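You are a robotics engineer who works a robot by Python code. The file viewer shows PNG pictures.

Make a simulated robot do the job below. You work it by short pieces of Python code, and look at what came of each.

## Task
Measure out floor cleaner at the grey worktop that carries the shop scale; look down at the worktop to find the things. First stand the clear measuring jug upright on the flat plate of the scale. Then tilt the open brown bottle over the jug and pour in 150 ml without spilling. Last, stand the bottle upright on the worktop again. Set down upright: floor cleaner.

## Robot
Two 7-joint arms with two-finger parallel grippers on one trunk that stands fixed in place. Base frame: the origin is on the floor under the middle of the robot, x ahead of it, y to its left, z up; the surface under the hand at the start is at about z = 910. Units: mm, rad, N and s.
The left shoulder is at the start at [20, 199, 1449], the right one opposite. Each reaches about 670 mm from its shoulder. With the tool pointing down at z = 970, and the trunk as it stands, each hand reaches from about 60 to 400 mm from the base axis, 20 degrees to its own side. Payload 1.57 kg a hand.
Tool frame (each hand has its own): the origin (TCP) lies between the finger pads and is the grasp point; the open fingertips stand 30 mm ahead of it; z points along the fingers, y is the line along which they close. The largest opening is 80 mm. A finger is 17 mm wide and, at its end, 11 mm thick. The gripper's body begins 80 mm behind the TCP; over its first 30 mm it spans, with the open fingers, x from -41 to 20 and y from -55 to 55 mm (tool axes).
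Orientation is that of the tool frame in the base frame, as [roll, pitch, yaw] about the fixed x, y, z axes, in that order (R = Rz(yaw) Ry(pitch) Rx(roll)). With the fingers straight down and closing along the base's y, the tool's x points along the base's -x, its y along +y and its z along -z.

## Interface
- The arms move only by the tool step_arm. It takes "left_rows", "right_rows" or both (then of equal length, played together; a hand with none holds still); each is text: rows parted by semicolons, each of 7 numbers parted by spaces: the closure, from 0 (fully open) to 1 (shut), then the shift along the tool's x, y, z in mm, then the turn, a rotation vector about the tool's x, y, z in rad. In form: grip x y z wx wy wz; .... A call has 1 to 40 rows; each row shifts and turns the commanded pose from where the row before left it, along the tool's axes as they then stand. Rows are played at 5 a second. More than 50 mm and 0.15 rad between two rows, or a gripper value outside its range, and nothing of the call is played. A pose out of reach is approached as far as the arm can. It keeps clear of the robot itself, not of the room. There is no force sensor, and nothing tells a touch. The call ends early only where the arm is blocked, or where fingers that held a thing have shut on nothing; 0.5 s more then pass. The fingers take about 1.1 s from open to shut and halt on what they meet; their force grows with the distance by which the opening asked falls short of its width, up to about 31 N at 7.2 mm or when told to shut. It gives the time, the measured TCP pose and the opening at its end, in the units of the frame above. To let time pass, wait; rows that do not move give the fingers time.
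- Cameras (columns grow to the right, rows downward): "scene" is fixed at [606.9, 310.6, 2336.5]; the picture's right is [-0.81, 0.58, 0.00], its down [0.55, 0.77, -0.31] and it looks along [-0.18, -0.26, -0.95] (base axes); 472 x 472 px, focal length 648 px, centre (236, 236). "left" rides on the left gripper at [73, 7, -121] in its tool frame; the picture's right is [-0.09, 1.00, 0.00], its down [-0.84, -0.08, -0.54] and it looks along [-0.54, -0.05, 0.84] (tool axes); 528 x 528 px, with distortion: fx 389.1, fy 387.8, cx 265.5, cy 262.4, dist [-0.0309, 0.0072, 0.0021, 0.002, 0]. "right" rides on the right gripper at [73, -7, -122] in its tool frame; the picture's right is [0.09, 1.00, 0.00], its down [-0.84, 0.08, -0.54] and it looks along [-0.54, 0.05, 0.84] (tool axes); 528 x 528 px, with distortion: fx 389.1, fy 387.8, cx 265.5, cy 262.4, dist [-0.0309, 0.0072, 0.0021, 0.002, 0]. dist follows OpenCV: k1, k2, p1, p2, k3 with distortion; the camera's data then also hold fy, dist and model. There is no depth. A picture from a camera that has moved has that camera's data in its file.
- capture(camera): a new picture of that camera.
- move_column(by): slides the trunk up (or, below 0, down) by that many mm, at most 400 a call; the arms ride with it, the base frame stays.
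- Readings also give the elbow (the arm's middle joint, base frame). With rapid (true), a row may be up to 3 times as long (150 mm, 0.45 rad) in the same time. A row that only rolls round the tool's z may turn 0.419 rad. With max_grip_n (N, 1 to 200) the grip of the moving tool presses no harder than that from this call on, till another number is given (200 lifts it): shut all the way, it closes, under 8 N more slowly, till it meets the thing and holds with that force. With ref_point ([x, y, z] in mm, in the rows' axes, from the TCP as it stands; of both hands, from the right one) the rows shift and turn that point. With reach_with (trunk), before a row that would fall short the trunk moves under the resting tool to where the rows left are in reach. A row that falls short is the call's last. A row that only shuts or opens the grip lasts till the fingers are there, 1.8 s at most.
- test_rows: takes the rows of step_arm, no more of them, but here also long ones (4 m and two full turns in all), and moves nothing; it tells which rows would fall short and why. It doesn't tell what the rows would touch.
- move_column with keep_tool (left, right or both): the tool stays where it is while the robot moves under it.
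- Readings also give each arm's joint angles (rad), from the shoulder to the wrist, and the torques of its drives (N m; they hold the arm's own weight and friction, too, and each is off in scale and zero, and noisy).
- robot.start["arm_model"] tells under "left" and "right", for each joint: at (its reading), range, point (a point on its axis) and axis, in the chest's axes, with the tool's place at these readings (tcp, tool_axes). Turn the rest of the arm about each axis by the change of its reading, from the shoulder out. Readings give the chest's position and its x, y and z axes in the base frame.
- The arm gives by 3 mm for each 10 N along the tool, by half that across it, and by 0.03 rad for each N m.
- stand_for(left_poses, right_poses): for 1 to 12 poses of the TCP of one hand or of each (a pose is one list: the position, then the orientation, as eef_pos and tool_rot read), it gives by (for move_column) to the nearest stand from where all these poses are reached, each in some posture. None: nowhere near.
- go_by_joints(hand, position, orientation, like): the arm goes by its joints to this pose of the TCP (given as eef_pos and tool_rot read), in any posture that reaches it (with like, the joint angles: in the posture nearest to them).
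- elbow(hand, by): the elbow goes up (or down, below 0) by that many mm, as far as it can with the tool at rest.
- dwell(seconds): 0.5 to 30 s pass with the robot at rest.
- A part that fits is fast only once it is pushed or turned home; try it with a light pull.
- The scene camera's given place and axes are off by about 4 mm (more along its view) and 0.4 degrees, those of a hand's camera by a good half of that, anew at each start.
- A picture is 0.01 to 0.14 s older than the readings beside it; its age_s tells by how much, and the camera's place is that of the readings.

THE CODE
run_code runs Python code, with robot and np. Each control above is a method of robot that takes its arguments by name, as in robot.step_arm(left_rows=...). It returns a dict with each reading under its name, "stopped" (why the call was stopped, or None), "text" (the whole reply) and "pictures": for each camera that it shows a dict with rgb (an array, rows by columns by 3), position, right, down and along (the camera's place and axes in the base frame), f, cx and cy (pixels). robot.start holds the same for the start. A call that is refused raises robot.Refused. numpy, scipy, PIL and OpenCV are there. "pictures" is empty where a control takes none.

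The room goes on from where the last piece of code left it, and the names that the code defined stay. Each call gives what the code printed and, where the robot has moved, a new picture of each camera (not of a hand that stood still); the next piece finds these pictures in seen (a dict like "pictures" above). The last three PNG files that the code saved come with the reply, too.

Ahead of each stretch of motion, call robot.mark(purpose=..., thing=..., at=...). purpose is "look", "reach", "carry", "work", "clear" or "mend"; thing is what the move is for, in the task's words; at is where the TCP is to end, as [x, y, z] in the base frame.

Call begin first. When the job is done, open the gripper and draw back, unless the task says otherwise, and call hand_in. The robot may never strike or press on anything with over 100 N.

Request:
begin()

```text
The code runs in /workdir/runs/start0.
time_s: 0.0
left_eef_pos: [368.5, 141.7, 1330.4]
left_tool_rot: [-3.141, -0.003, 3.14]
left_opening: 80.0
left_joint angles: [1.511, 0.525, -1.1, 1.56, 1.511, -2.011, 1.011]
left_joint torques: [8.84, 0.3, 3.99, 0.0, 0.06, -0.05, -0.07]
left_elbow: [239.6, 298.2, 1447.5]
right_eef_pos: [375.8, -203.2, 1290.1]
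right_tool_rot: [3.141, 0.0, -3.141]
right_opening: 80.2
right_joint angles: [1.375, 0.71, -1.07, 1.595, -1.721, 1.943, -2.321]
right_joint torques: [10.32, 0.23, 5.34, 1.26, -0.01, 0.08, -0.08]
right_elbow: [214.6, -337.6, 1423.7]
trunk travel left (down, up): [-824.0, 416.0]
chest position: [-0.3, 0.0, 1450.2]
chest axes: [[1.0, 0.0, 0.0], [0.0, 1.0, 0.0], [0.0, 0.0, 1.0]]
at 0 s; pictures: scene, right, left
```

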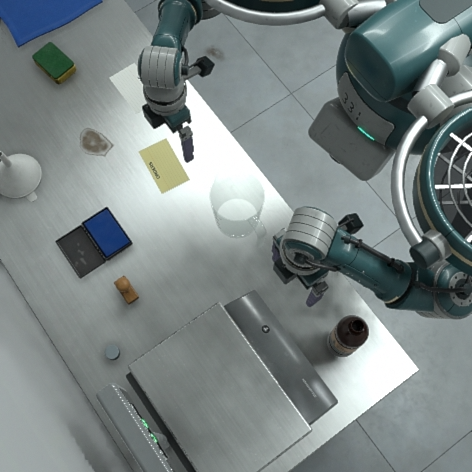

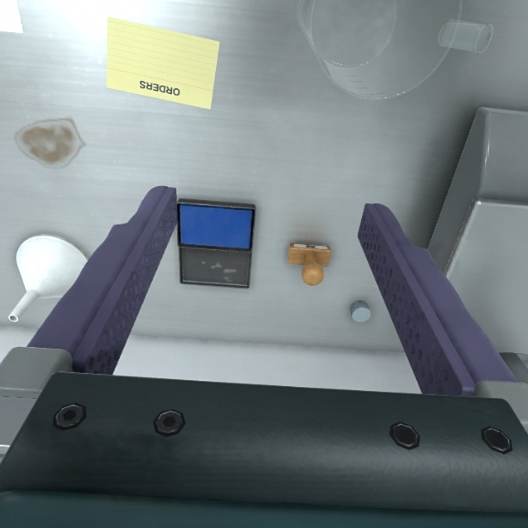

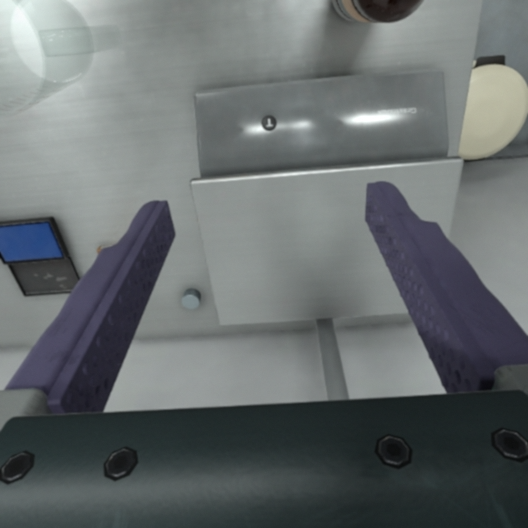

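```python
import numpy as np, cv2
from PIL import Image
s=robot.start
print(s.keys())
print(s['text'])
print(s['arm_model'])
for k,p in s['pictures'].items():
    print(k,{a:(b if a!='rgb' else b.shape) for a,b in p.items()})
def crop(p,box,sc,name):
    im=Image.fromarray(np.asarray(p['rgb']).astype(np.uint8)).crop(box)
    im=im.resize((int(im.width*sc),int(im.height*sc)),Image.BICUBIC); im.save(name)
P0=s['pictures']
crop(P0['scene'],(0,0,472,472),2.4,'a.png')
crop(P0['scene'],(190,155,300,265),9,'b.png')
crop(P0['scene'],(90,270,420,472),3.5,'c.png')
```

```text
dict_keys(['stopped', 'text', 'time_s', 'left_eef_pos', 'left_tool_rot', 'left_opening', 'left_joint angles', 'left_joint torques', 'left_elbow', 'right_eef_pos', 'right_tool_rot', 'right_opening', 'right_joint angles', 'right_joint torques', 'right_elbow', 'trunk travel left (down, up)', 'chest position', 'chest axes', 'pictures', 'arm_model'])
time_s: 0.0
left_eef_pos: [368.5, 141.7, 1330.4]
left_tool_rot: [-3.141, -0.003, 3.14]
left_opening: 80.0
left_joint angles: [1.511, 0.525, -1.1, 1.56, 1.511, -2.011, 1.011]
left_joint torques: [8.84, 0.3, 3.99, 0.0, 0.06, -0.05, -0.07]
left_elbow: [239.6, 298.2, 1447.5]
right_eef_pos: [375.8, -203.2, 1290.1]
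right_tool_rot: [3.141, 0.0, -3.141]
right_opening: 80.2
right_joint angles: [1.375, 0.71, -1.07, 1.595, -1.721, 1.943, -2.321]
right_joint torques: [10.32, 0.23, 5.34, 1.26, -0.01, 0.08, -0.08]
right_elbow: [214.6, -337.6, 1423.7]
trunk travel left (down, up): [-824.0, 416.0]
chest position: [-0.3, 0.0, 1450.2]
chest axes: [[1.0, 0.0, 0.0], [0.0, 1.0, 0.0], [0.0, 0.0, 1.0]]
{'left': {'at': [1.51163, 0.52447, -1.10008, 1.56085, 1.51128, -2.0101, 1.01124], 'range': [[-1.15192, 2.96706], [-0.40143, 2.56563], [-2.56563, 2.56563], [0.03491, 2.51327], [-2.86234, 2.86234], [-2.00713, 2.00713], [-3.00197, 3.00197]], 'point': [[20.0, 137.8, 0.0], [20.0, 198.9, 0.0], [82.0, 234.9, -3.7], [239.1, 298.5, -1.1], [295.6, 257.7, 27.6], [367.8, 142.6, 91.5], [367.7, 142.5, 36.5]], 'axis': [[0.0, -1.0, 0.0], [0.059, 0.0, 0.9983], [-0.8641, -0.5008, 0.0511], [0.1741, -0.3926, -0.9031], [-0.4809, 0.7664, -0.4258], [-0.8474, -0.5309, 0.0015], [0.0009, 0.0014, 1.0]], 'slides': [False, False, False, False, False, False, False], 'tcp': [367.6, 142.3, -118.5], 'tool_axes': [[-1.0, -0.0002, 0.0009], [-0.0002, 1.0, -0.0014], [-0.0009, -0.0014, -1.0]]}, 'right': {'at': [1.37497, 0.70948, -1.07024, 1.59506, -1.72055, 1.94203, -2.32181], 'range': [[-1.15192, 2.96706], [-0.40143, 2.56563], [-2.56563, 2.56563], [0.03491, 2.51327], [-2.86234, 2.86234], [-2.00713, 2.00713], [-3.00197, 3.00197]], 'point': [[20.0, -137.8, 0.0], [20.0, -198.9, 0.0], [73.4, -245.7, -10.6], [215.1, -337.3, -25.9], [280.0, -305.8, -3.9], [375.4, -203.6, 50.6], [375.5, -203.6, -4.4]], 'axis': [[0.0, -1.0, 0.0], [-0.1945, 0.0, -0.9809], [0.7442, -0.6515, -0.1476], [-0.136, -0.3642, 0.9214], [0.6358, 0.6811, 0.3631], [-0.731, 0.6824, -0.0002], [0.0004, 0.0002, -1.0]], 'slides': [False, False, False, False, False, False, False],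 'tcp': [375.5, -203.5, -159.4], 'tool_axes': [[-1.0, 0.0001, -0.0004], [0.0001, 1.0, 0.0002], [0.0004, 0.0002, -1.0]]}}
scene {'position': array([ 606.9,  310.6, 2336.5]), 'right': array([-0.8138,  0.5811,  0.    ]), 'down': array([ 0.5517,  0.7725, -0.3145]), 'along': array([-0.1828, -0.2559, -0.9493]), 'f': 648.4, 'cx': 236.0, 'cy': 236.0, 'age_s': 0.024, 'rgb': (472, 472, 3)}
right {'position': array([ 303.1, -210.5, 1410.3]), 'right': array([-0.0924,  0.9958,  0.0014]), 'down': array([0.8369, 0.0768, 0.5419]), 'along': array([ 0.5395,  0.0513, -0.8405]), 'f': 389.1, 'cx': 265.5, 'cy': 262.4, 'fy': 387.8, 'dist': array([-0.0309,  0.0072,  0.0021,  0.002 ,  0.    ]), 'model': 'radial', 'age_s': 0.046, 'rgb': (528, 528, 3)}
left {'position': array([ 295.5,  149.4, 1451. ]), 'right': array([ 9.190e-02,  9.958e-01, -2.000e-04]), 'down': array([ 0.837 , -0.0772,  0.5417]), 'along': array([ 0.5394, -0.05  , -0.8406]), 'f': 389.1, 'cx': 265.5, 'cy': 262.4, 'fy': 387.8, 'dist': array([-0.0309,  0.0072,  0.0021,  0.002 ,  0.    ]), 'model': 'radial', 'age_s': 0.023, 'rgb': (528, 528, 3)}
at 0 s; pictures: a.png, b.png, c.png
```

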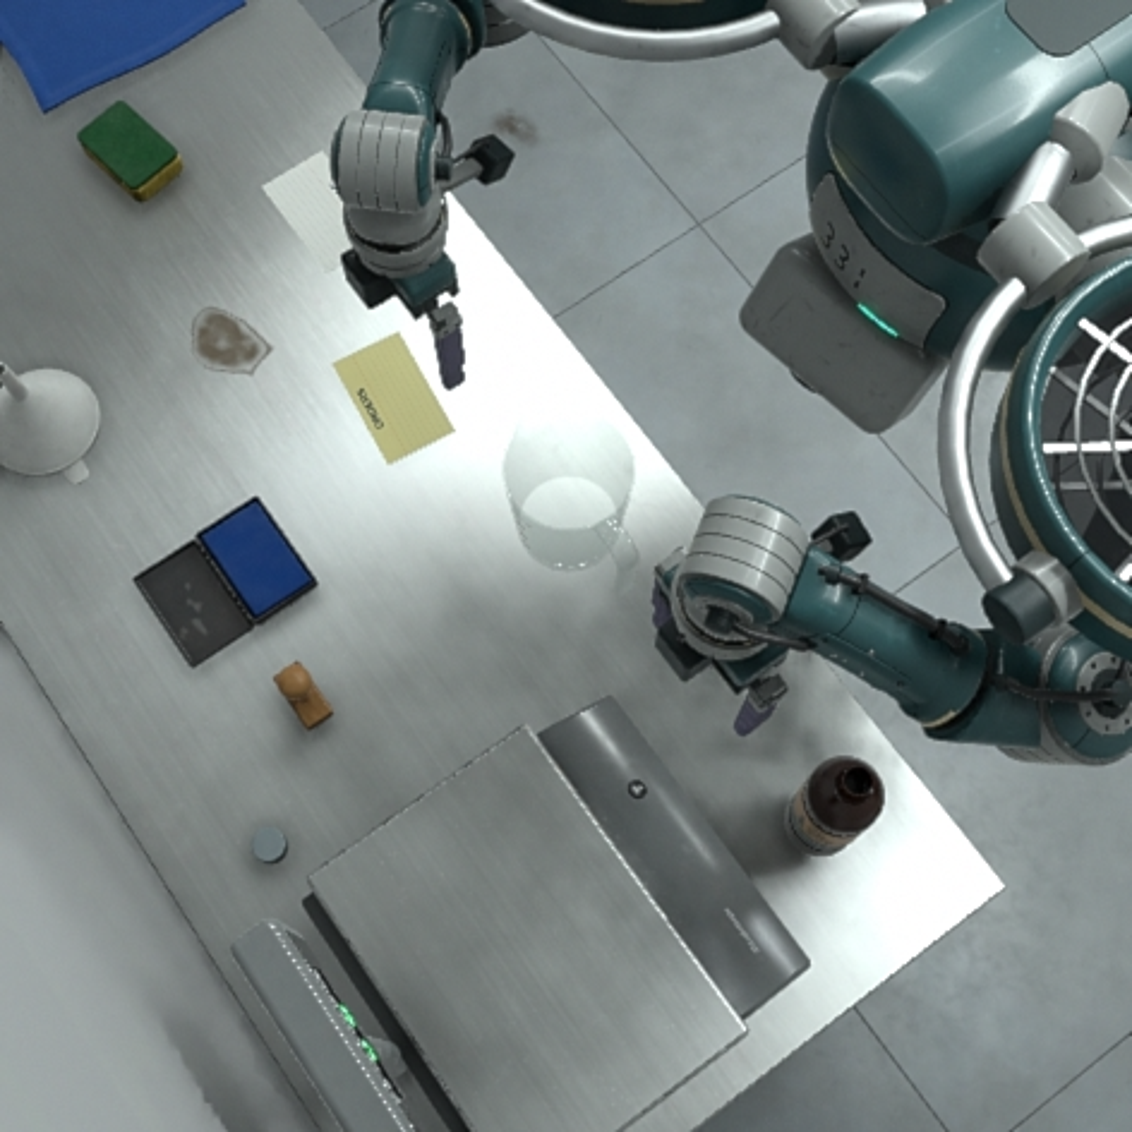

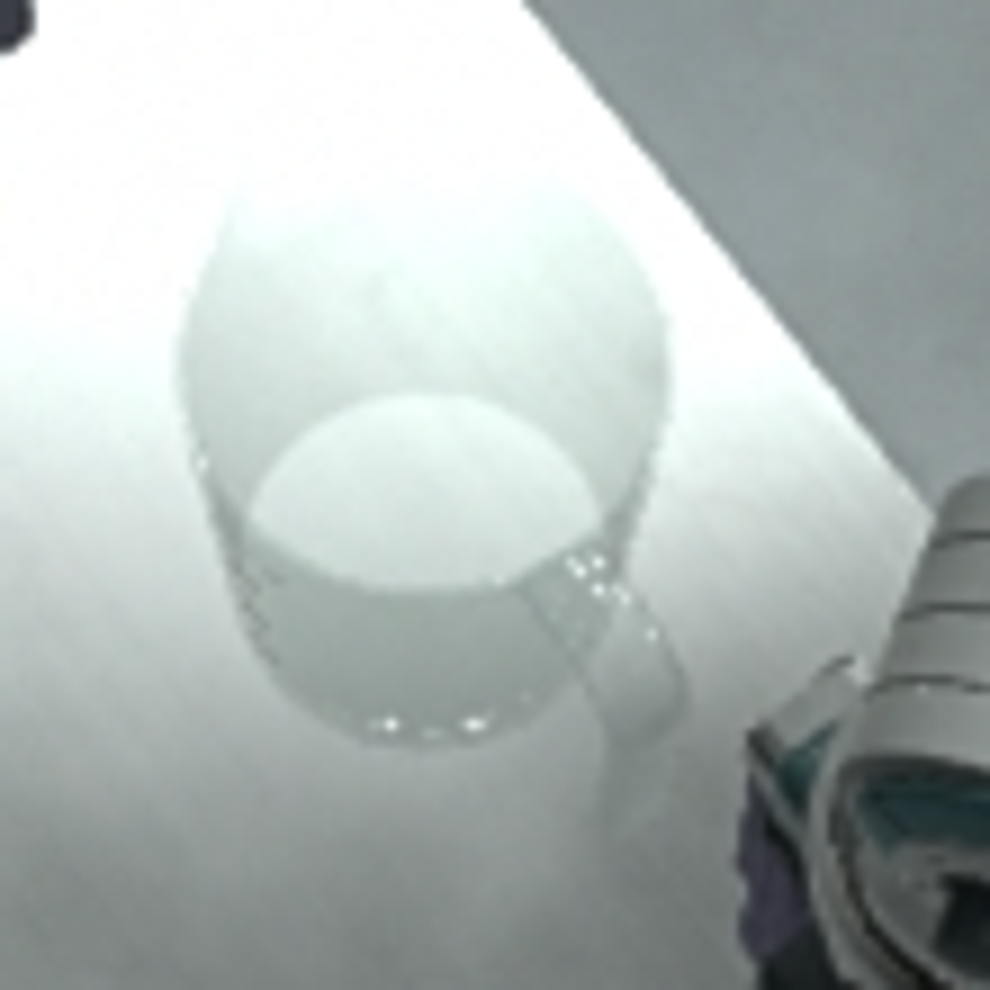

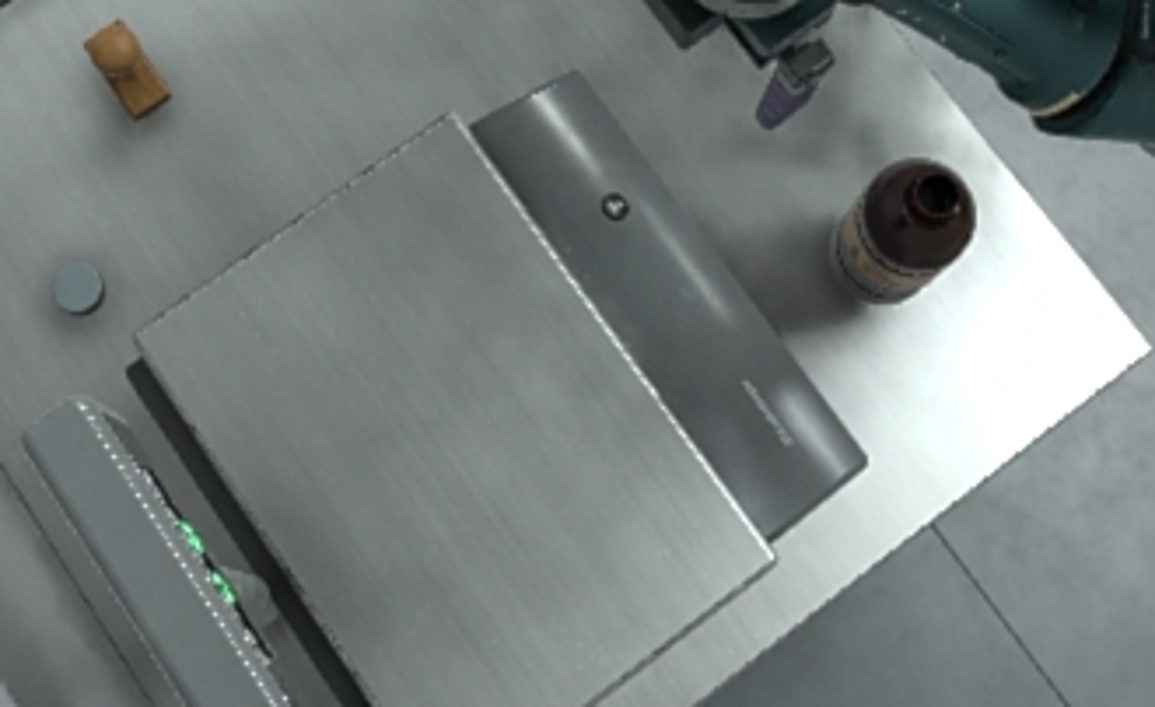

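```python
crop(P0['right'],(270,0,528,230),4.5,'a.png')
crop(P0['left'],(0,0,160,130),7,'b.png')
crop(P0['left'],(160,0,528,410),3,'c.png')
```

```text
at 0 s; pictures: a.png, b.png, c.png
```

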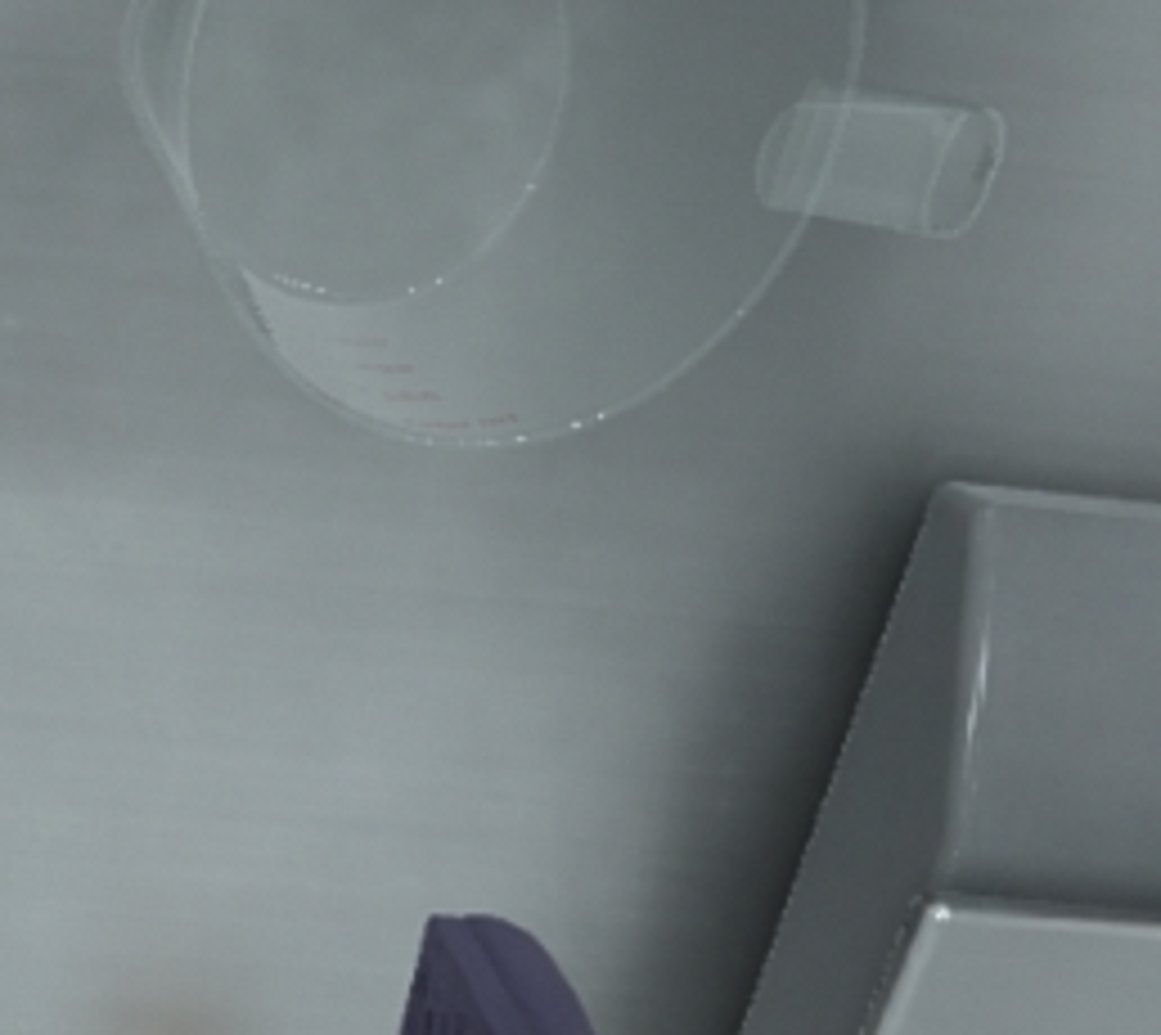

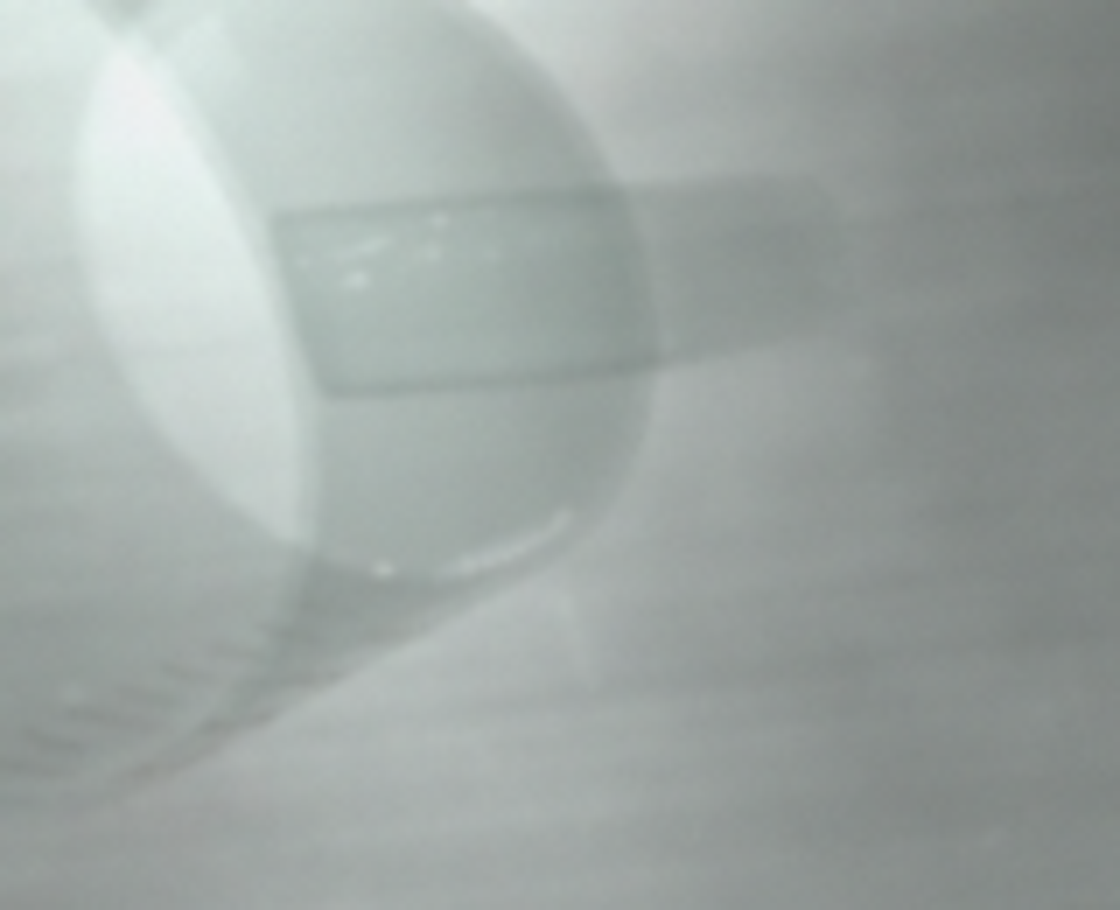

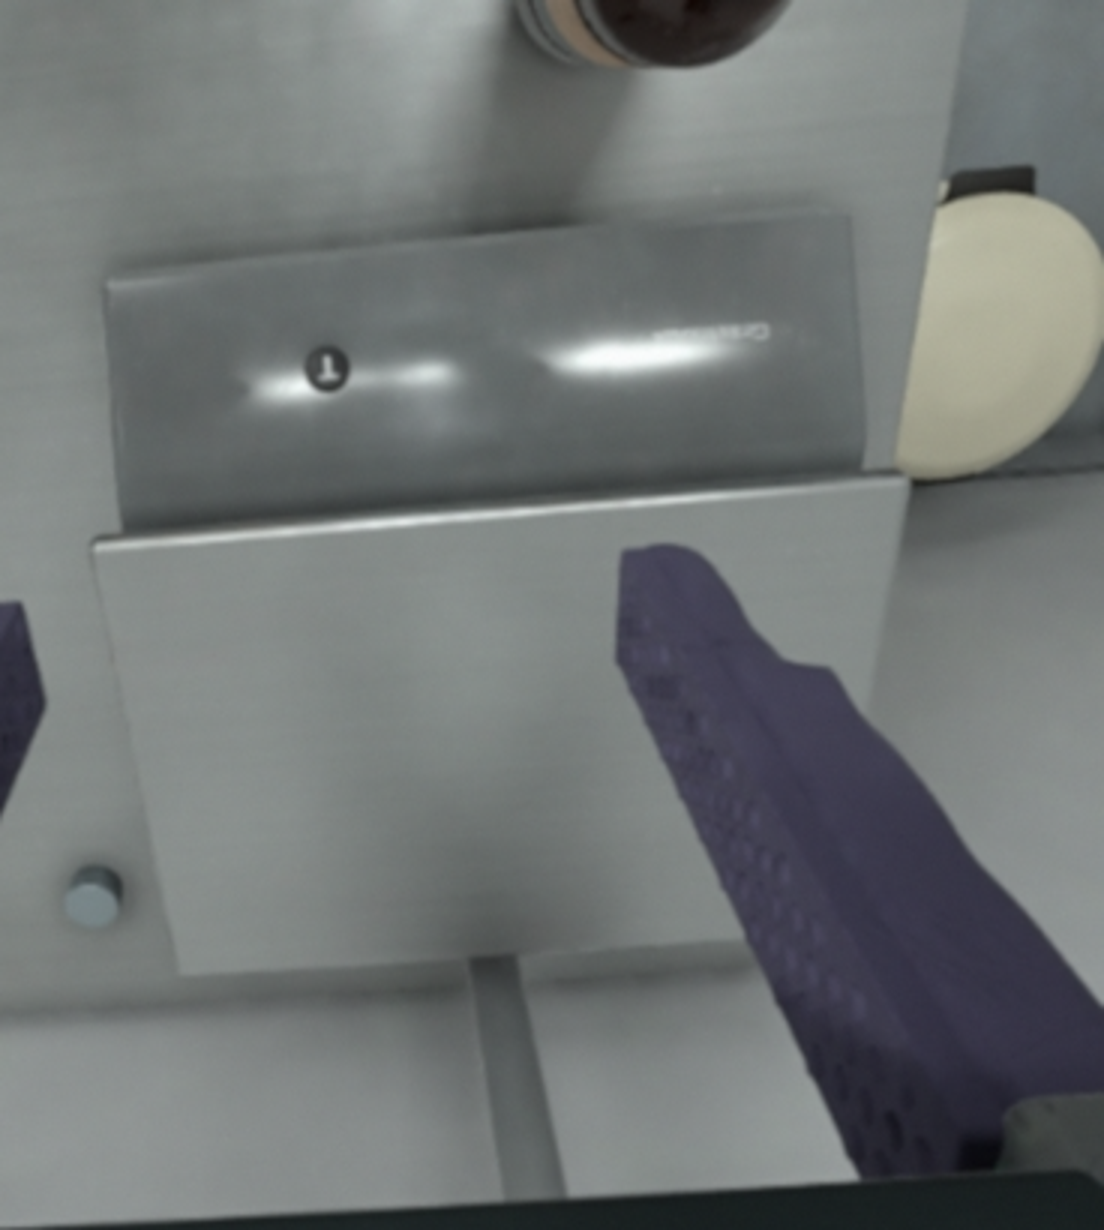

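```python
from scipy.spatial.transform import Rotation as Rot
from scipy.optimize import least_squares
np.set_printoptions(precision=3,suppress=True,linewidth=160)
def Kd(p):
    K=np.array([[p['f'],0,p['cx']],[0,p.get('fy',p['f']),p['cy']],[0,0,1.]]); d=np.array(p.get('dist',np.zeros(5)),float); return K,d
def Rc(p): return np.array([p['right'],p['down'],p['along']],float)
def ray(p,u,v):
    K,d=Kd(p); x=cv2.undistortPoints(np.array([[[u,v]]],float),K,d)[0,0]
    r=Rc(p).T@np.array([x[0],x[1],1]); return np.array(p['position'],float),r/np.linalg.norm(r)
def proj(p,X):
    K,d=Kd(p); X=np.atleast_2d(np.array(X,float)); c=(X-p['position'])@Rc(p).T
    return cv2.projectPoints(c,np.zeros(3),np.zeros(3),K,d)[0][:,0]
def onz(p,u,v,z):
    o,r=ray(p,u,v); return o+r*(z-o[2])/r[2]
def tri(*obs):
    A=np.zeros((3,3));b=np.zeros(3);rs=[]
    for p,u,v in obs:
        o,r=ray(p,u,v);M=np.eye(3)-np.outer(r,r);A+=M;b+=M@o;rs.append((o,M))
    X=np.linalg.solve(A,b); return X,[round(float(np.linalg.norm(M@(X-o))),1) for o,M in rs]
S,L,R=P0['scene'],P0['left'],P0['right']
print('plate near right',tri((S,90+451/3.5,270+114/3.5),(L,160+96/3,545/3),(R,270+938/4.5,910/4.5)))
print('plate near left',tri((S,90+775/3.5,270+559/3.5),(L,160+908/3,481/3)))
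print('plate far right',tri((S,90+135/3.5,270+338/3.5),(L,160+179/3,975/3)))
print('button',tri((S,90+615/3.5,270+206/3.5),(L,160+327/3,369/3)))
print('body near right top',tri((S,90+575/3.5,270+70/3.5),(L,160+108/3,285/3),(R,270+985/4.5,500/4.5)))
print('body near left top',tri((S,90+867/3.5,270+461/3.5),(L,160+850/3,212/3)))
print('cap',tri((S,90+78/3.5,270+286/3.5),(L,160+92/3,903/3),(R,360.5,313)))
print('orders1',tri((S,333/2.4,363/2.4),(R,107,86)))
print('orders2',tri((S,391/2.4,464/2.4),(R,211.5,109.5)))
print('orders3',tri((S,455/2.4,430/2.4),(R,220,42)))
print('orders4',tri((S,398/2.4,332/2.4),(R,108,17)))
print('table corner',onz(S,1004/2.4,887/2.4,910),onz(S,700/2.4,505/2.4,910),onz(S,300/2.4,0,910),onz(S,690/2.4,1132/2.4,910))
print('jug base',onz(S,190+425/9,155+570/9,912))
print('bottle mouth',[onz(S,90+935/3.5,270+193/3.5,z) for z in (1050,1080,1110)])
print('bottle base',onz(S,90+882/3.5,270+253/3.5,910))
```

```text
plate near right (array([ 461.475,   47.572, 1001.082]), [3.5, 4.1, 1.8])
plate near left (array([ 461.857,  366.031, 1002.964]), [1.5, 1.5])
plate far right (array([ 689.843,   47.03 , 1002.991]), [4.6, 4.6])
button (array([410.268, 143.97 , 948.676]), [1.1, 1.1])
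body near right top (array([373.609,  57.772, 934.827]), [3.8, 3.5, 1.9])
body near left top (array([373.273, 357.117, 931.13 ]), [3.0, 3.0])
cap (array([705.909, -15.881, 916.777]), [3.4, 4.1, 1.3])
orders1 (array([ 394.7  , -400.701,  883.867]), [1.0, 1.0])
orders2 (array([ 409.686, -267.823,  895.213]), [0.8, 0.8])
orders3 (array([ 334.738, -261.597,  890.338]), [1.2, 1.2])
orders4 (array([ 319.151, -394.294,  876.248]), [0.4, 0.4])
table corner [187.734 404.367 910.   ] [189.049 -49.479 910.   ] [ 189.476 -777.089  910.   ] [543.976 405.86  910.   ]
jug base [ 305.011 -107.109  912.   ]
bottle mouth [array([ 271.196,  257.293, 1050.   ]), array([ 279.024,  258.536, 1080.   ]), array([ 286.852,  259.779, 1110.   ])]
bottle base [285.634 261.75  910.   ]
at 0 s; pictures: none, as the robot has not moved
```

```python
def avg(cam,n=6):
    ps=[robot.capture(camera=cam)['pictures'][cam] for i in range(n)]
    p=dict(ps[-1]); p['rgb']=np.mean([q['rgb'].astype(float) for q in ps],0); return p
S,L,R=avg('scene'),avg('left'),avg('right')
def cropc(p,box,sc,name,st=True,pts=None,lines=None):
    a=np.asarray(p['rgb'],np.float32)[box[1]:box[3],box[0]:box[2]]
    if st:
        lo,hi=np.percentile(a,[1,99.7]) if st is True else st; a=(a-lo)/(hi-lo)*255
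    a=cv2.resize(a,None,fx=sc,fy=sc,interpolation=cv2.INTER_CUBIC); a=np.ascontiguousarray(np.clip(a,0,255).astype(np.uint8))
    if pts is not None:
        for u,v in pts: cv2.circle(a,(int((u-box[0])*sc),int((v-box[1])*sc)),2,(255,0,0),-1)
    if lines is not None:
        for l in lines: cv2.polylines(a,[((np.array(l)-box[:2])*sc).astype(np.int32)],False,(255,0,0),1)
    Image.fromarray(a).save(name)
cropc(S,(40,120,200,370),5,'a.png')
cropc(R,(90,0,390,335),4,'b.png')
cropc(L,(0,170,230,335),5,'c.png')
print(robot.capture(camera='scene')['text'])
```

```text
taken
at 0 s; pictures: a.png, b.png, c.png
```

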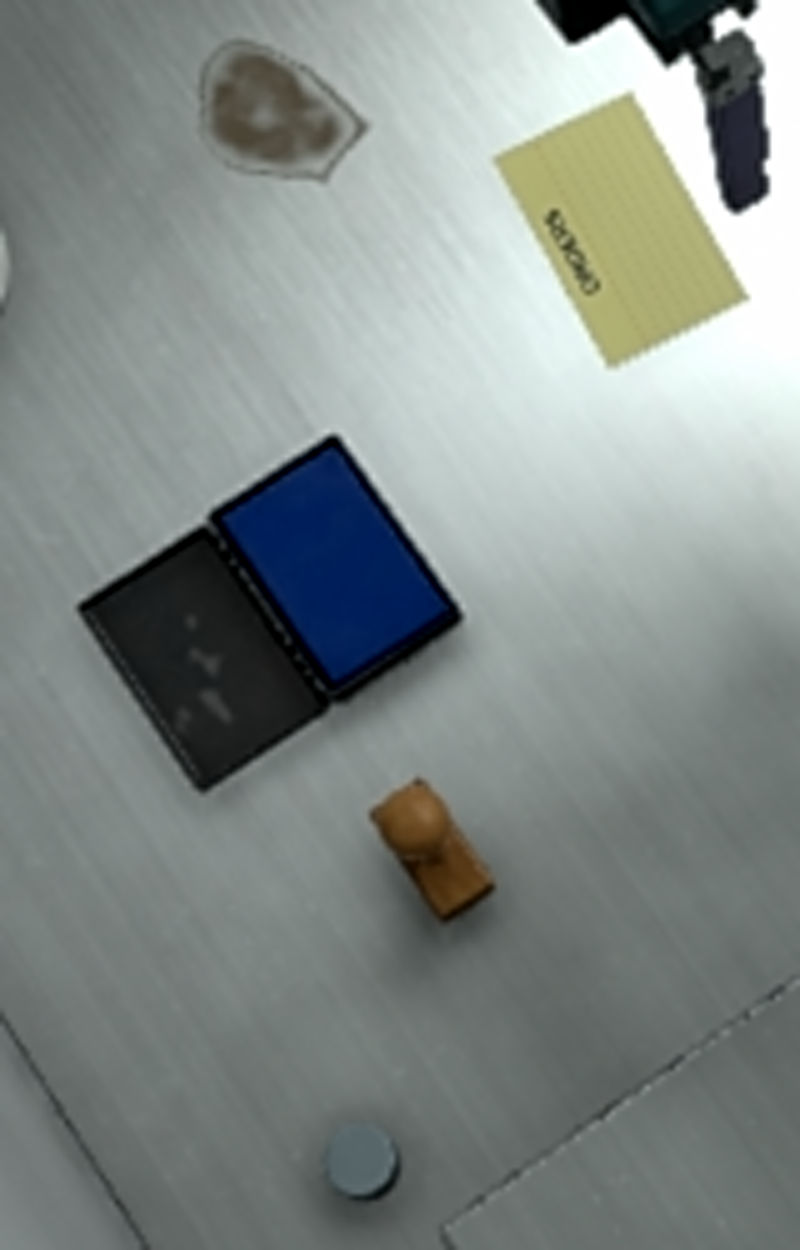

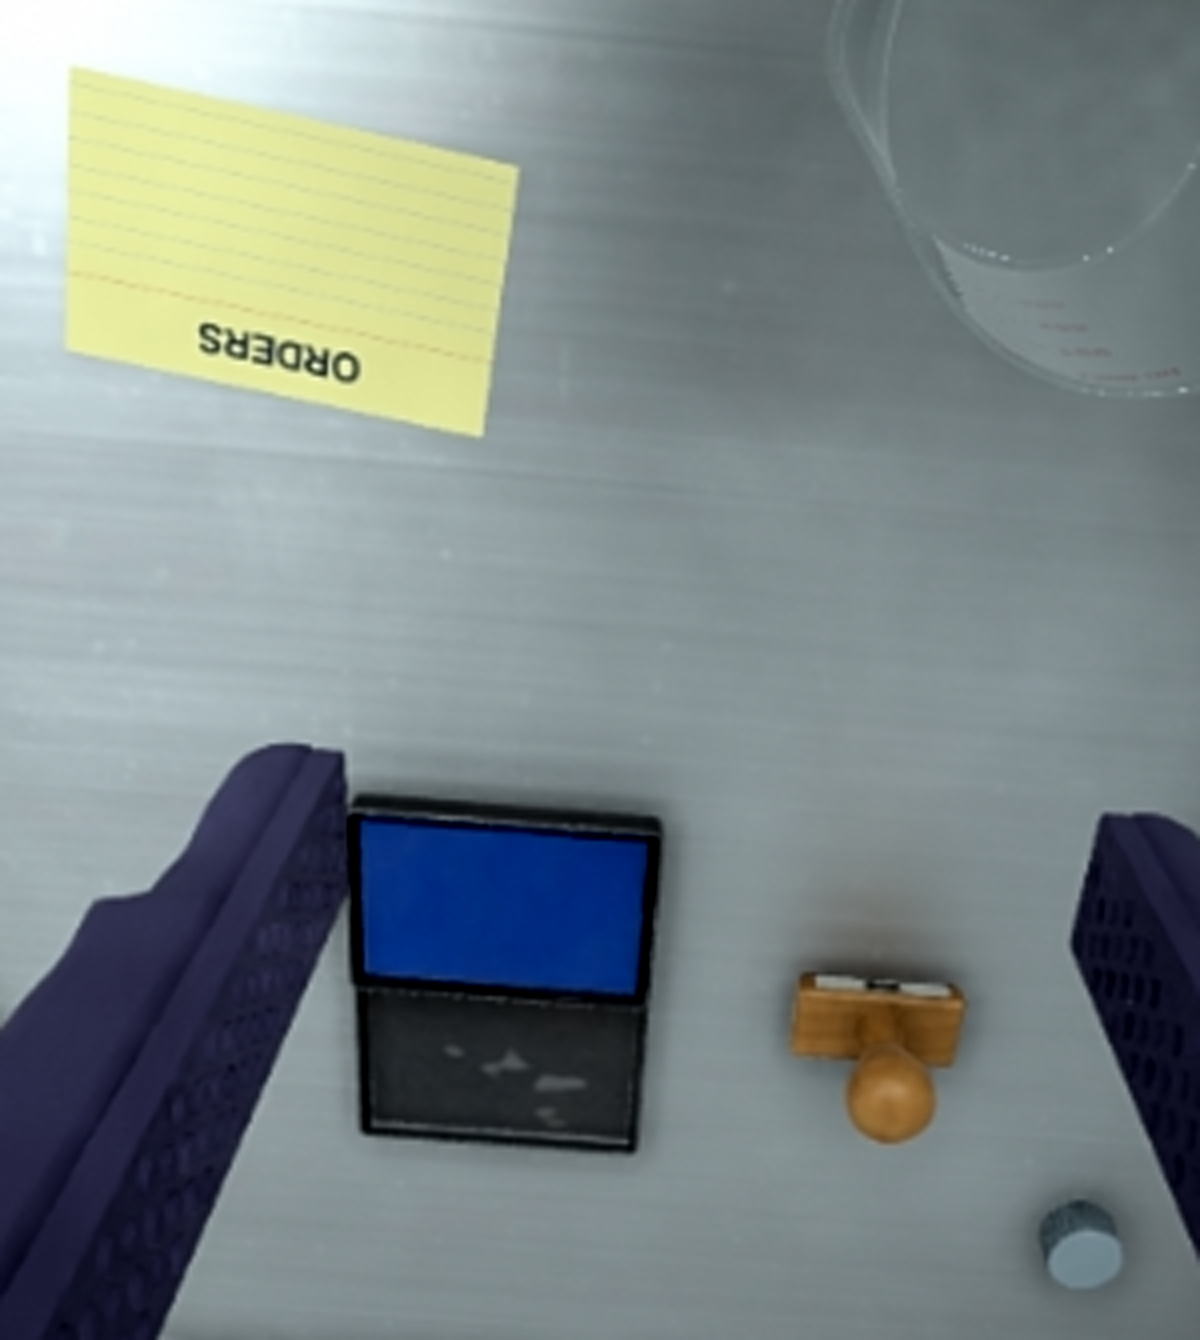

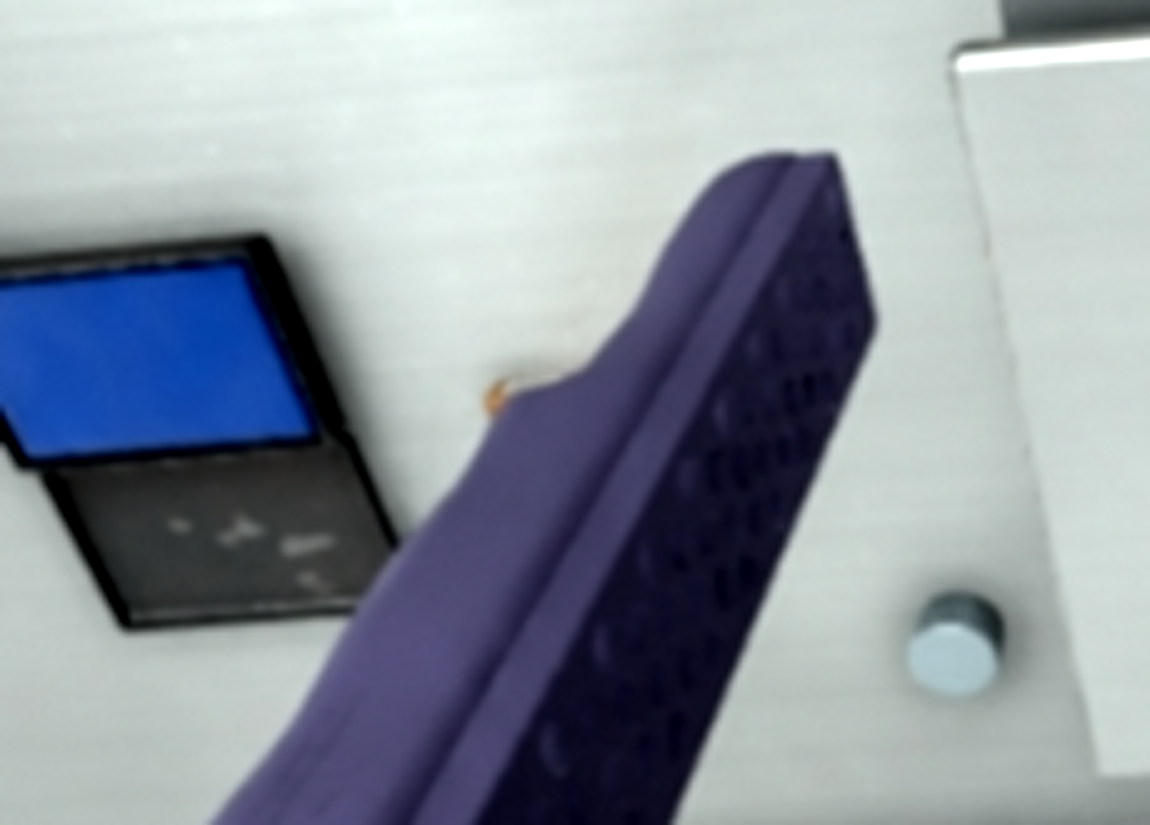

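```python
sa=lambda x,y:(40+x/5,120+y/5); rb=lambda x,y:(90+x/4,y/4); lc=lambda x,y:(x/5,170+y/5)
sc_=lambda x,y:(90+x/3.5,270+y/3.5); l3=lambda x,y:(160+x/3,y/3); r45=lambda x,y:(270+x/4.5,y/4.5)
S['cam']='scene';L['cam']='left';R['cam']='right'
OBS={
'o1':[(S,sa(494,158)),(R,rb(66,349))],'o2':[(S,sa(611,370)),(R,rb(483,438))],'o3':[(S,sa(750,297)),(R,rb(520,167))],'o4':[(S,sa(631,91)),(R,rb(70,65))],
'b1':[(S,sa(331,446)),(R,rb(360,821))],'b2':[(S,sa(449,608)),(R,rb(647,841)),(L,lc(241,262))],'b3':[(S,sa(335,684)),(R,rb(635,995)),(L,lc(314,434))],'b4':[(S,sa(221,517)),(R,rb(365,974)),(L,lc(29,459))],
'spot':[(S,sa(191,622)),(R,rb(454,1051)),(L,lc(180,525))],
'cap':[(S,sa(360,1160)),(R,rb(1084,1258)),(L,lc(953,659))],
'knob':[(S,sa(413,819)),(R,rb(891,1098))],
'p1':[(S,sc_(451,115)),(L,lc(958,62)),(R,r45(938,912))],'p2':[(S,sc_(774,558)),(L,l3(906,482))],'p3':[(S,sc_(135,338)),(L,lc(1099,775))],
'btn':[(S,sc_(615,206)),(L,l3(327,369))]}
CORR={'scene':np.zeros(6),'left':np.zeros(6),'right':np.zeros(6)}
def cor(p,c=None):
    c=CORR[p['cam']] if c is None else c
    q=dict(p);M=Rc(p); q['position']=np.array(p['position'])+M.T@c[:3]
    M2=Rot.from_rotvec(c[3:]).as_matrix()@M; q['right'],q['down'],q['along']=M2; return q
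def BA(extra=None):
    names=list(OBS); X0=np.concatenate([tri(*[(p,*uv) for p,uv in OBS[n]])[0] for n in names])
    def f(x):
        C={'scene':x[:6],'left':x[6:12],'right':x[12:18]}; X=dict(zip(names,x[20:].reshape(-1,3))); r=[]
        for n in names:
            for p,uv in OBS[n]: r+=list((proj(cor(p,C[p['cam']]),X[n])[0]-uv)/p.get('sig',0.4))
        r+=list(C['scene']/[3,3,6,.005,.005,.005])+list(C['left']/[2,2,2,.003,.003,.003])+list(C['right']/[2,2,2,.003,.003,.003])
        r+=[(X[n][2]-x[18])/.3 for n in ('o1','o2','o3','o4')]+[(X['spot'][2]-x[18]-1.5)/1]+[(X[n][2]-x[19])/.7 for n in('p1','p2','p3')]+[(X[n][2]-X['b1'][2])/.3 for n in('b2','b3','b4')]+[(x[18]-910)/5]
        return np.array(r)
    sol=least_squares(f,np.concatenate([np.zeros(18),[910,1002],X0]),x_scale='jac'); x=sol.x
    CORR.update({'scene':x[:6],'left':x[6:12],'right':x[12:18]})
    sd=np.sqrt(np.diag(np.linalg.inv(sol.jac.T@sol.jac)))
    print('cost',sol.cost,len(sol.fun)-len(x),'table,plate',x[18:20],sd[18:20]); print(CORR)
    return dict(zip(names,x[20:].reshape(-1,3)))
XX=BA(); print(XX)
cropc(S,(195,160,285,260),11,'a.png',st=(130,255))
cropc(R,(285,0,505,110),5.5,'b.png')
cropc(L,(0,0,140,125),8,'c.png')
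```

```text
cost 12.677210456791508 37 table,plate [ 910.026 1010.131] [3.11  2.512]
{'scene': array([ 0.321, -3.002, -1.585, -0.003, -0.002, -0.002]), 'left': array([ 0.953,  0.147,  3.276, -0.   ,  0.001,  0.004]), 'right': array([ 0.238,  0.17 , -2.369,  0.   , -0.   , -0.001])}
{'o1': array([ 391.018, -393.114,  910.032]), 'o2': array([ 406.402, -267.369,  910.029]), 'o3': array([ 331.35 , -258.778,  910.051]), 'o4': array([ 316.479, -383.685,  910.028]), 'b1': array([ 534.604, -306.176,  921.348]), 'b2': array([ 533.227, -207.059,  921.324]), 'b3': array([ 595.543, -206.986,  921.376]), 'b4': array([ 595.798, -305.782,  921.361]), 'spot': array([ 633.074, -274.405,  911.137]), 'cap': array([701.023, -16.228, 926.296]), 'knob': array([ 600.159, -116.704,  970.196]), 'p1': array([ 458.348,   46.233, 1009.668]), 'p2': array([ 458.185,  360.79 , 1010.554]), 'p3': array([ 683.675,   46.34 , 1010.173]), 'btn': array([406.619, 143.014, 970.79 ])}
at 0 s; pictures: a.png, b.png, c.png
```

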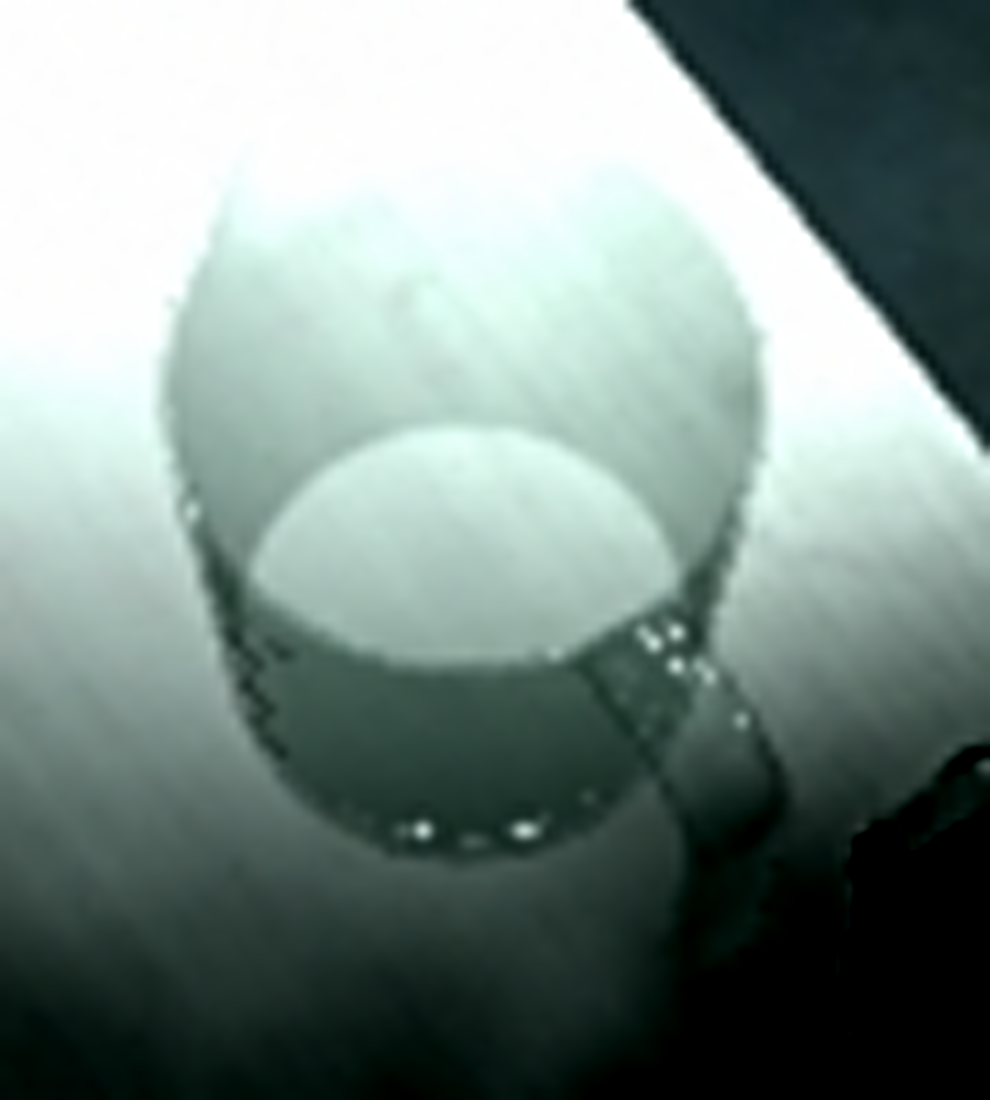

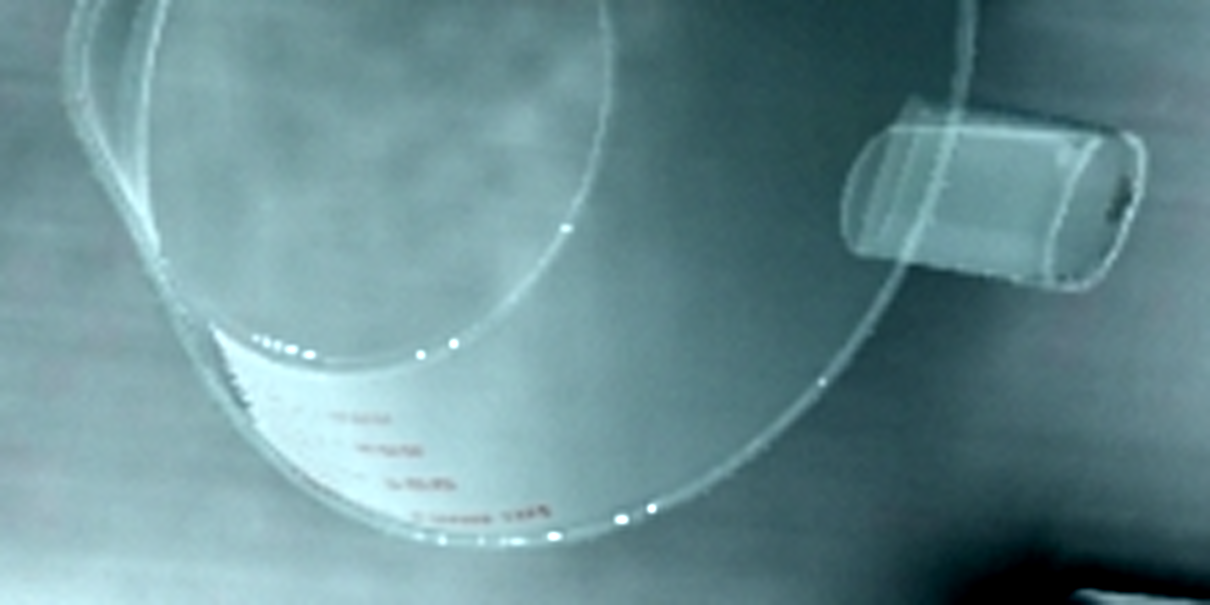

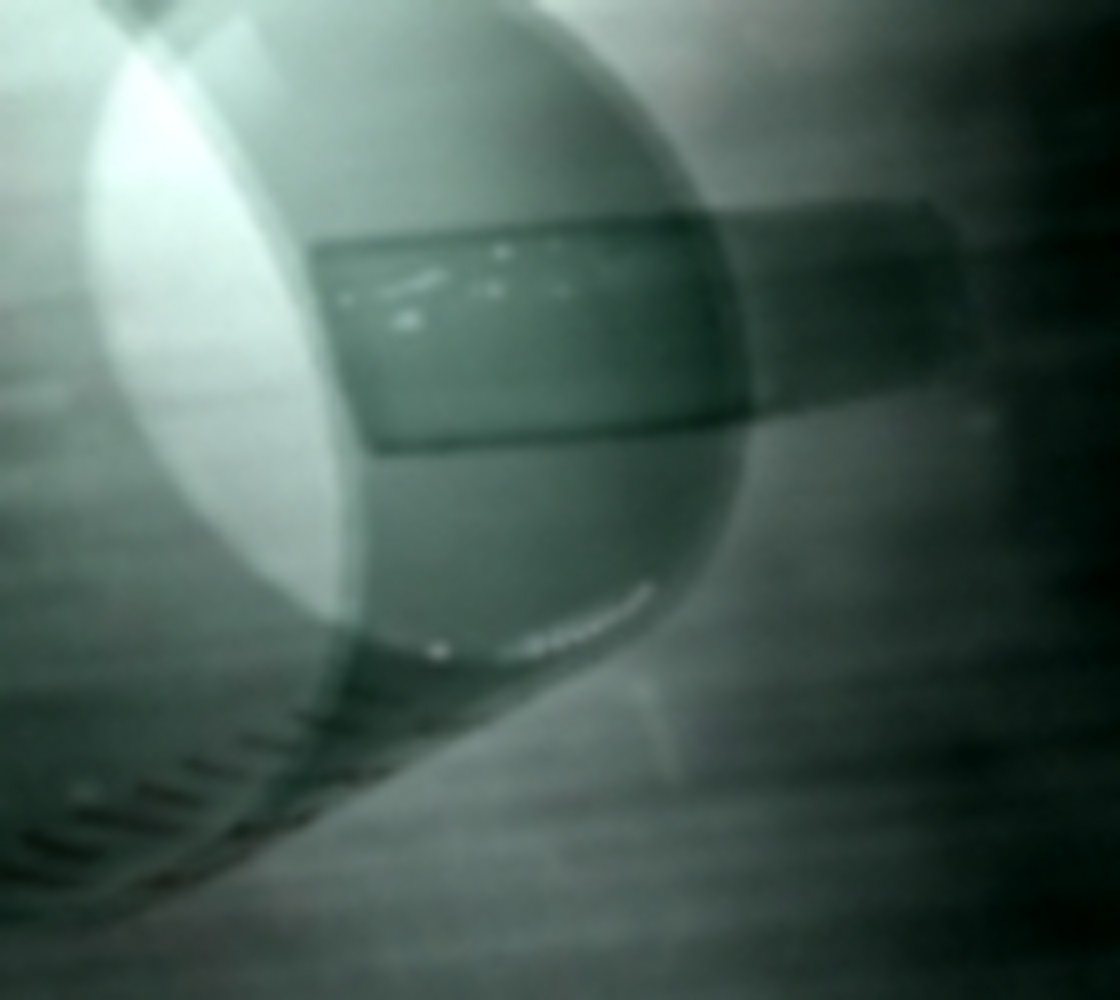

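```python
s11=lambda x,y:(195+x/11,160+y/11); r55=lambda x,y:(285+x/5.5,y/5.5); l8=lambda x,y:(x/8,y/8)
Sc,Lc,Rr=cor(S),cor(L),cor(R)
rim=[(Sc,s11(*q)) for q in [(165,390),(762,400),(715,240),(460,668),(330,640),(680,590),(185,500)]]+[(Rr,r55(*q)) for q in [(968,30),(950,150),(890,290),(822,382),(652,510),(500,542),(330,500)]]+[(Lc,l8(*q)) for q in [(190,80),(270,195),(355,500),(335,670),(260,810)]]
base=[(Sc,s11(*q)) for q in [(460,422),(300,495),(640,510),(460,862),(300,800),(600,810)]]+[(Rr,r55(*q)) for q in [(612,60),(570,232),(456,348),(340,372),(150,100)]]+[(Lc,l8(*q)) for q in [(85,220),(160,460),(290,600),(748,420),(690,190),(560,30),(670,600)]]
def fc(x):
    return [np.linalg.norm(onz(p,*uv,x[2])[:2]-x[:2])-x[3] for p,uv in rim]+[np.linalg.norm(onz(p,*uv,x[4])[:2]-x[:2])-x[5] for p,uv in base]
sol=least_squares(fc,[305,-107,1040,55,912,45]); print(sol.x,sol.fun); JUG=sol.x
print('handle root +x',tri((Sc,*s11(572,660)),(Lc,*l8(372,455)),(Rr,*r55(868,250))))
print('handle root -x',tri((Sc,*s11(672,603)),(Lc,*l8(310,243)),(Rr,*r55(912,98))))
# handle edges projected on planes x=const
def onx(p,u,v,x):
    o,r=ray(p,u,v); return o+r*(x-o[0])/r[0]
for q in [(572,660),(630,735),(680,815),(690,880),(680,970)]: print(onx(Sc,*s11(*q),JUG[0]+12))
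for q in [(672,603),(730,680),(775,750),(788,800),(775,880),(770,930)]: print(onx(Sc,*s11(*q),JUG[0]-10))
print(tri((Lc,*l8(965,290)),(Rr,*r55(1075,195))), tri((Lc,*l8(965,290)),(Rr,*r55(1000,195))))
print([onz(Rr,*r55(1135,210),z) for z in (1000,1015,1030)])
print([onz(Lc,*l8(965,290),z) for z in (930,945,960)])
cropc(S,(318,305,378,365),16,'a.png',st=(0,180))
cropc(L,(320,0,440,40),9,'b.png')
cropc(S,(85,370,195,472),9,'c.png')
```

```text
[ 296.982 -113.326 1051.614   57.909  910.865   48.758] [ 0.415 -0.159  0.435 -0.476 -0.035  0.646  0.904 -0.123 -0.052 -0.335 -0.546 -0.041  0.021  0.832  0.547  0.851 -0.654 -1.201 -1.028  1.014 -0.763 -0.666
  1.289  1.269 -0.626 -1.169 -0.542  0.039 -0.807 -3.935  0.933  0.895  0.872  0.906  0.471  0.766  0.055]
handle root +x (array([ 309.547,  -59.31 , 1041.536]), [1.0, 0.6, 0.8])
handle root -x (array([ 287.829,  -58.435, 1040.601]), [1.0, 0.9, 0.7])
[ 308.982  -60.869 1034.624]
[ 308.982  -41.744 1034.88 ]
[ 308.982  -24.93  1026.909]
[308.982 -20.06  998.493]
[308.982 -20.2   938.767]
[ 286.982  -58.164 1037.864]
[ 286.982  -39.069 1036.774]
[ 286.982  -23.944 1030.794]
[ 286.982  -18.394 1013.92 ]
[286.982 -18.846 962.453]
[286.982 -18.224 930.753]
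(array([299.031,  -3.306, 986.332]), [1.3, 1.3]) (array([299.71 ,  -8.821, 969.686]), [0.7, 0.7])
[array([ 298.965,    1.044, 1000.   ]), array([ 299.074,   -6.646, 1015.   ]), array([ 299.182,  -14.336, 1030.   ])]
[array([300.678, -21.991, 930.   ]), array([300.585, -17.009, 945.   ]), array([300.493, -12.026, 960.   ])]
at 0 s; pictures: a.png, b.png, c.png
```

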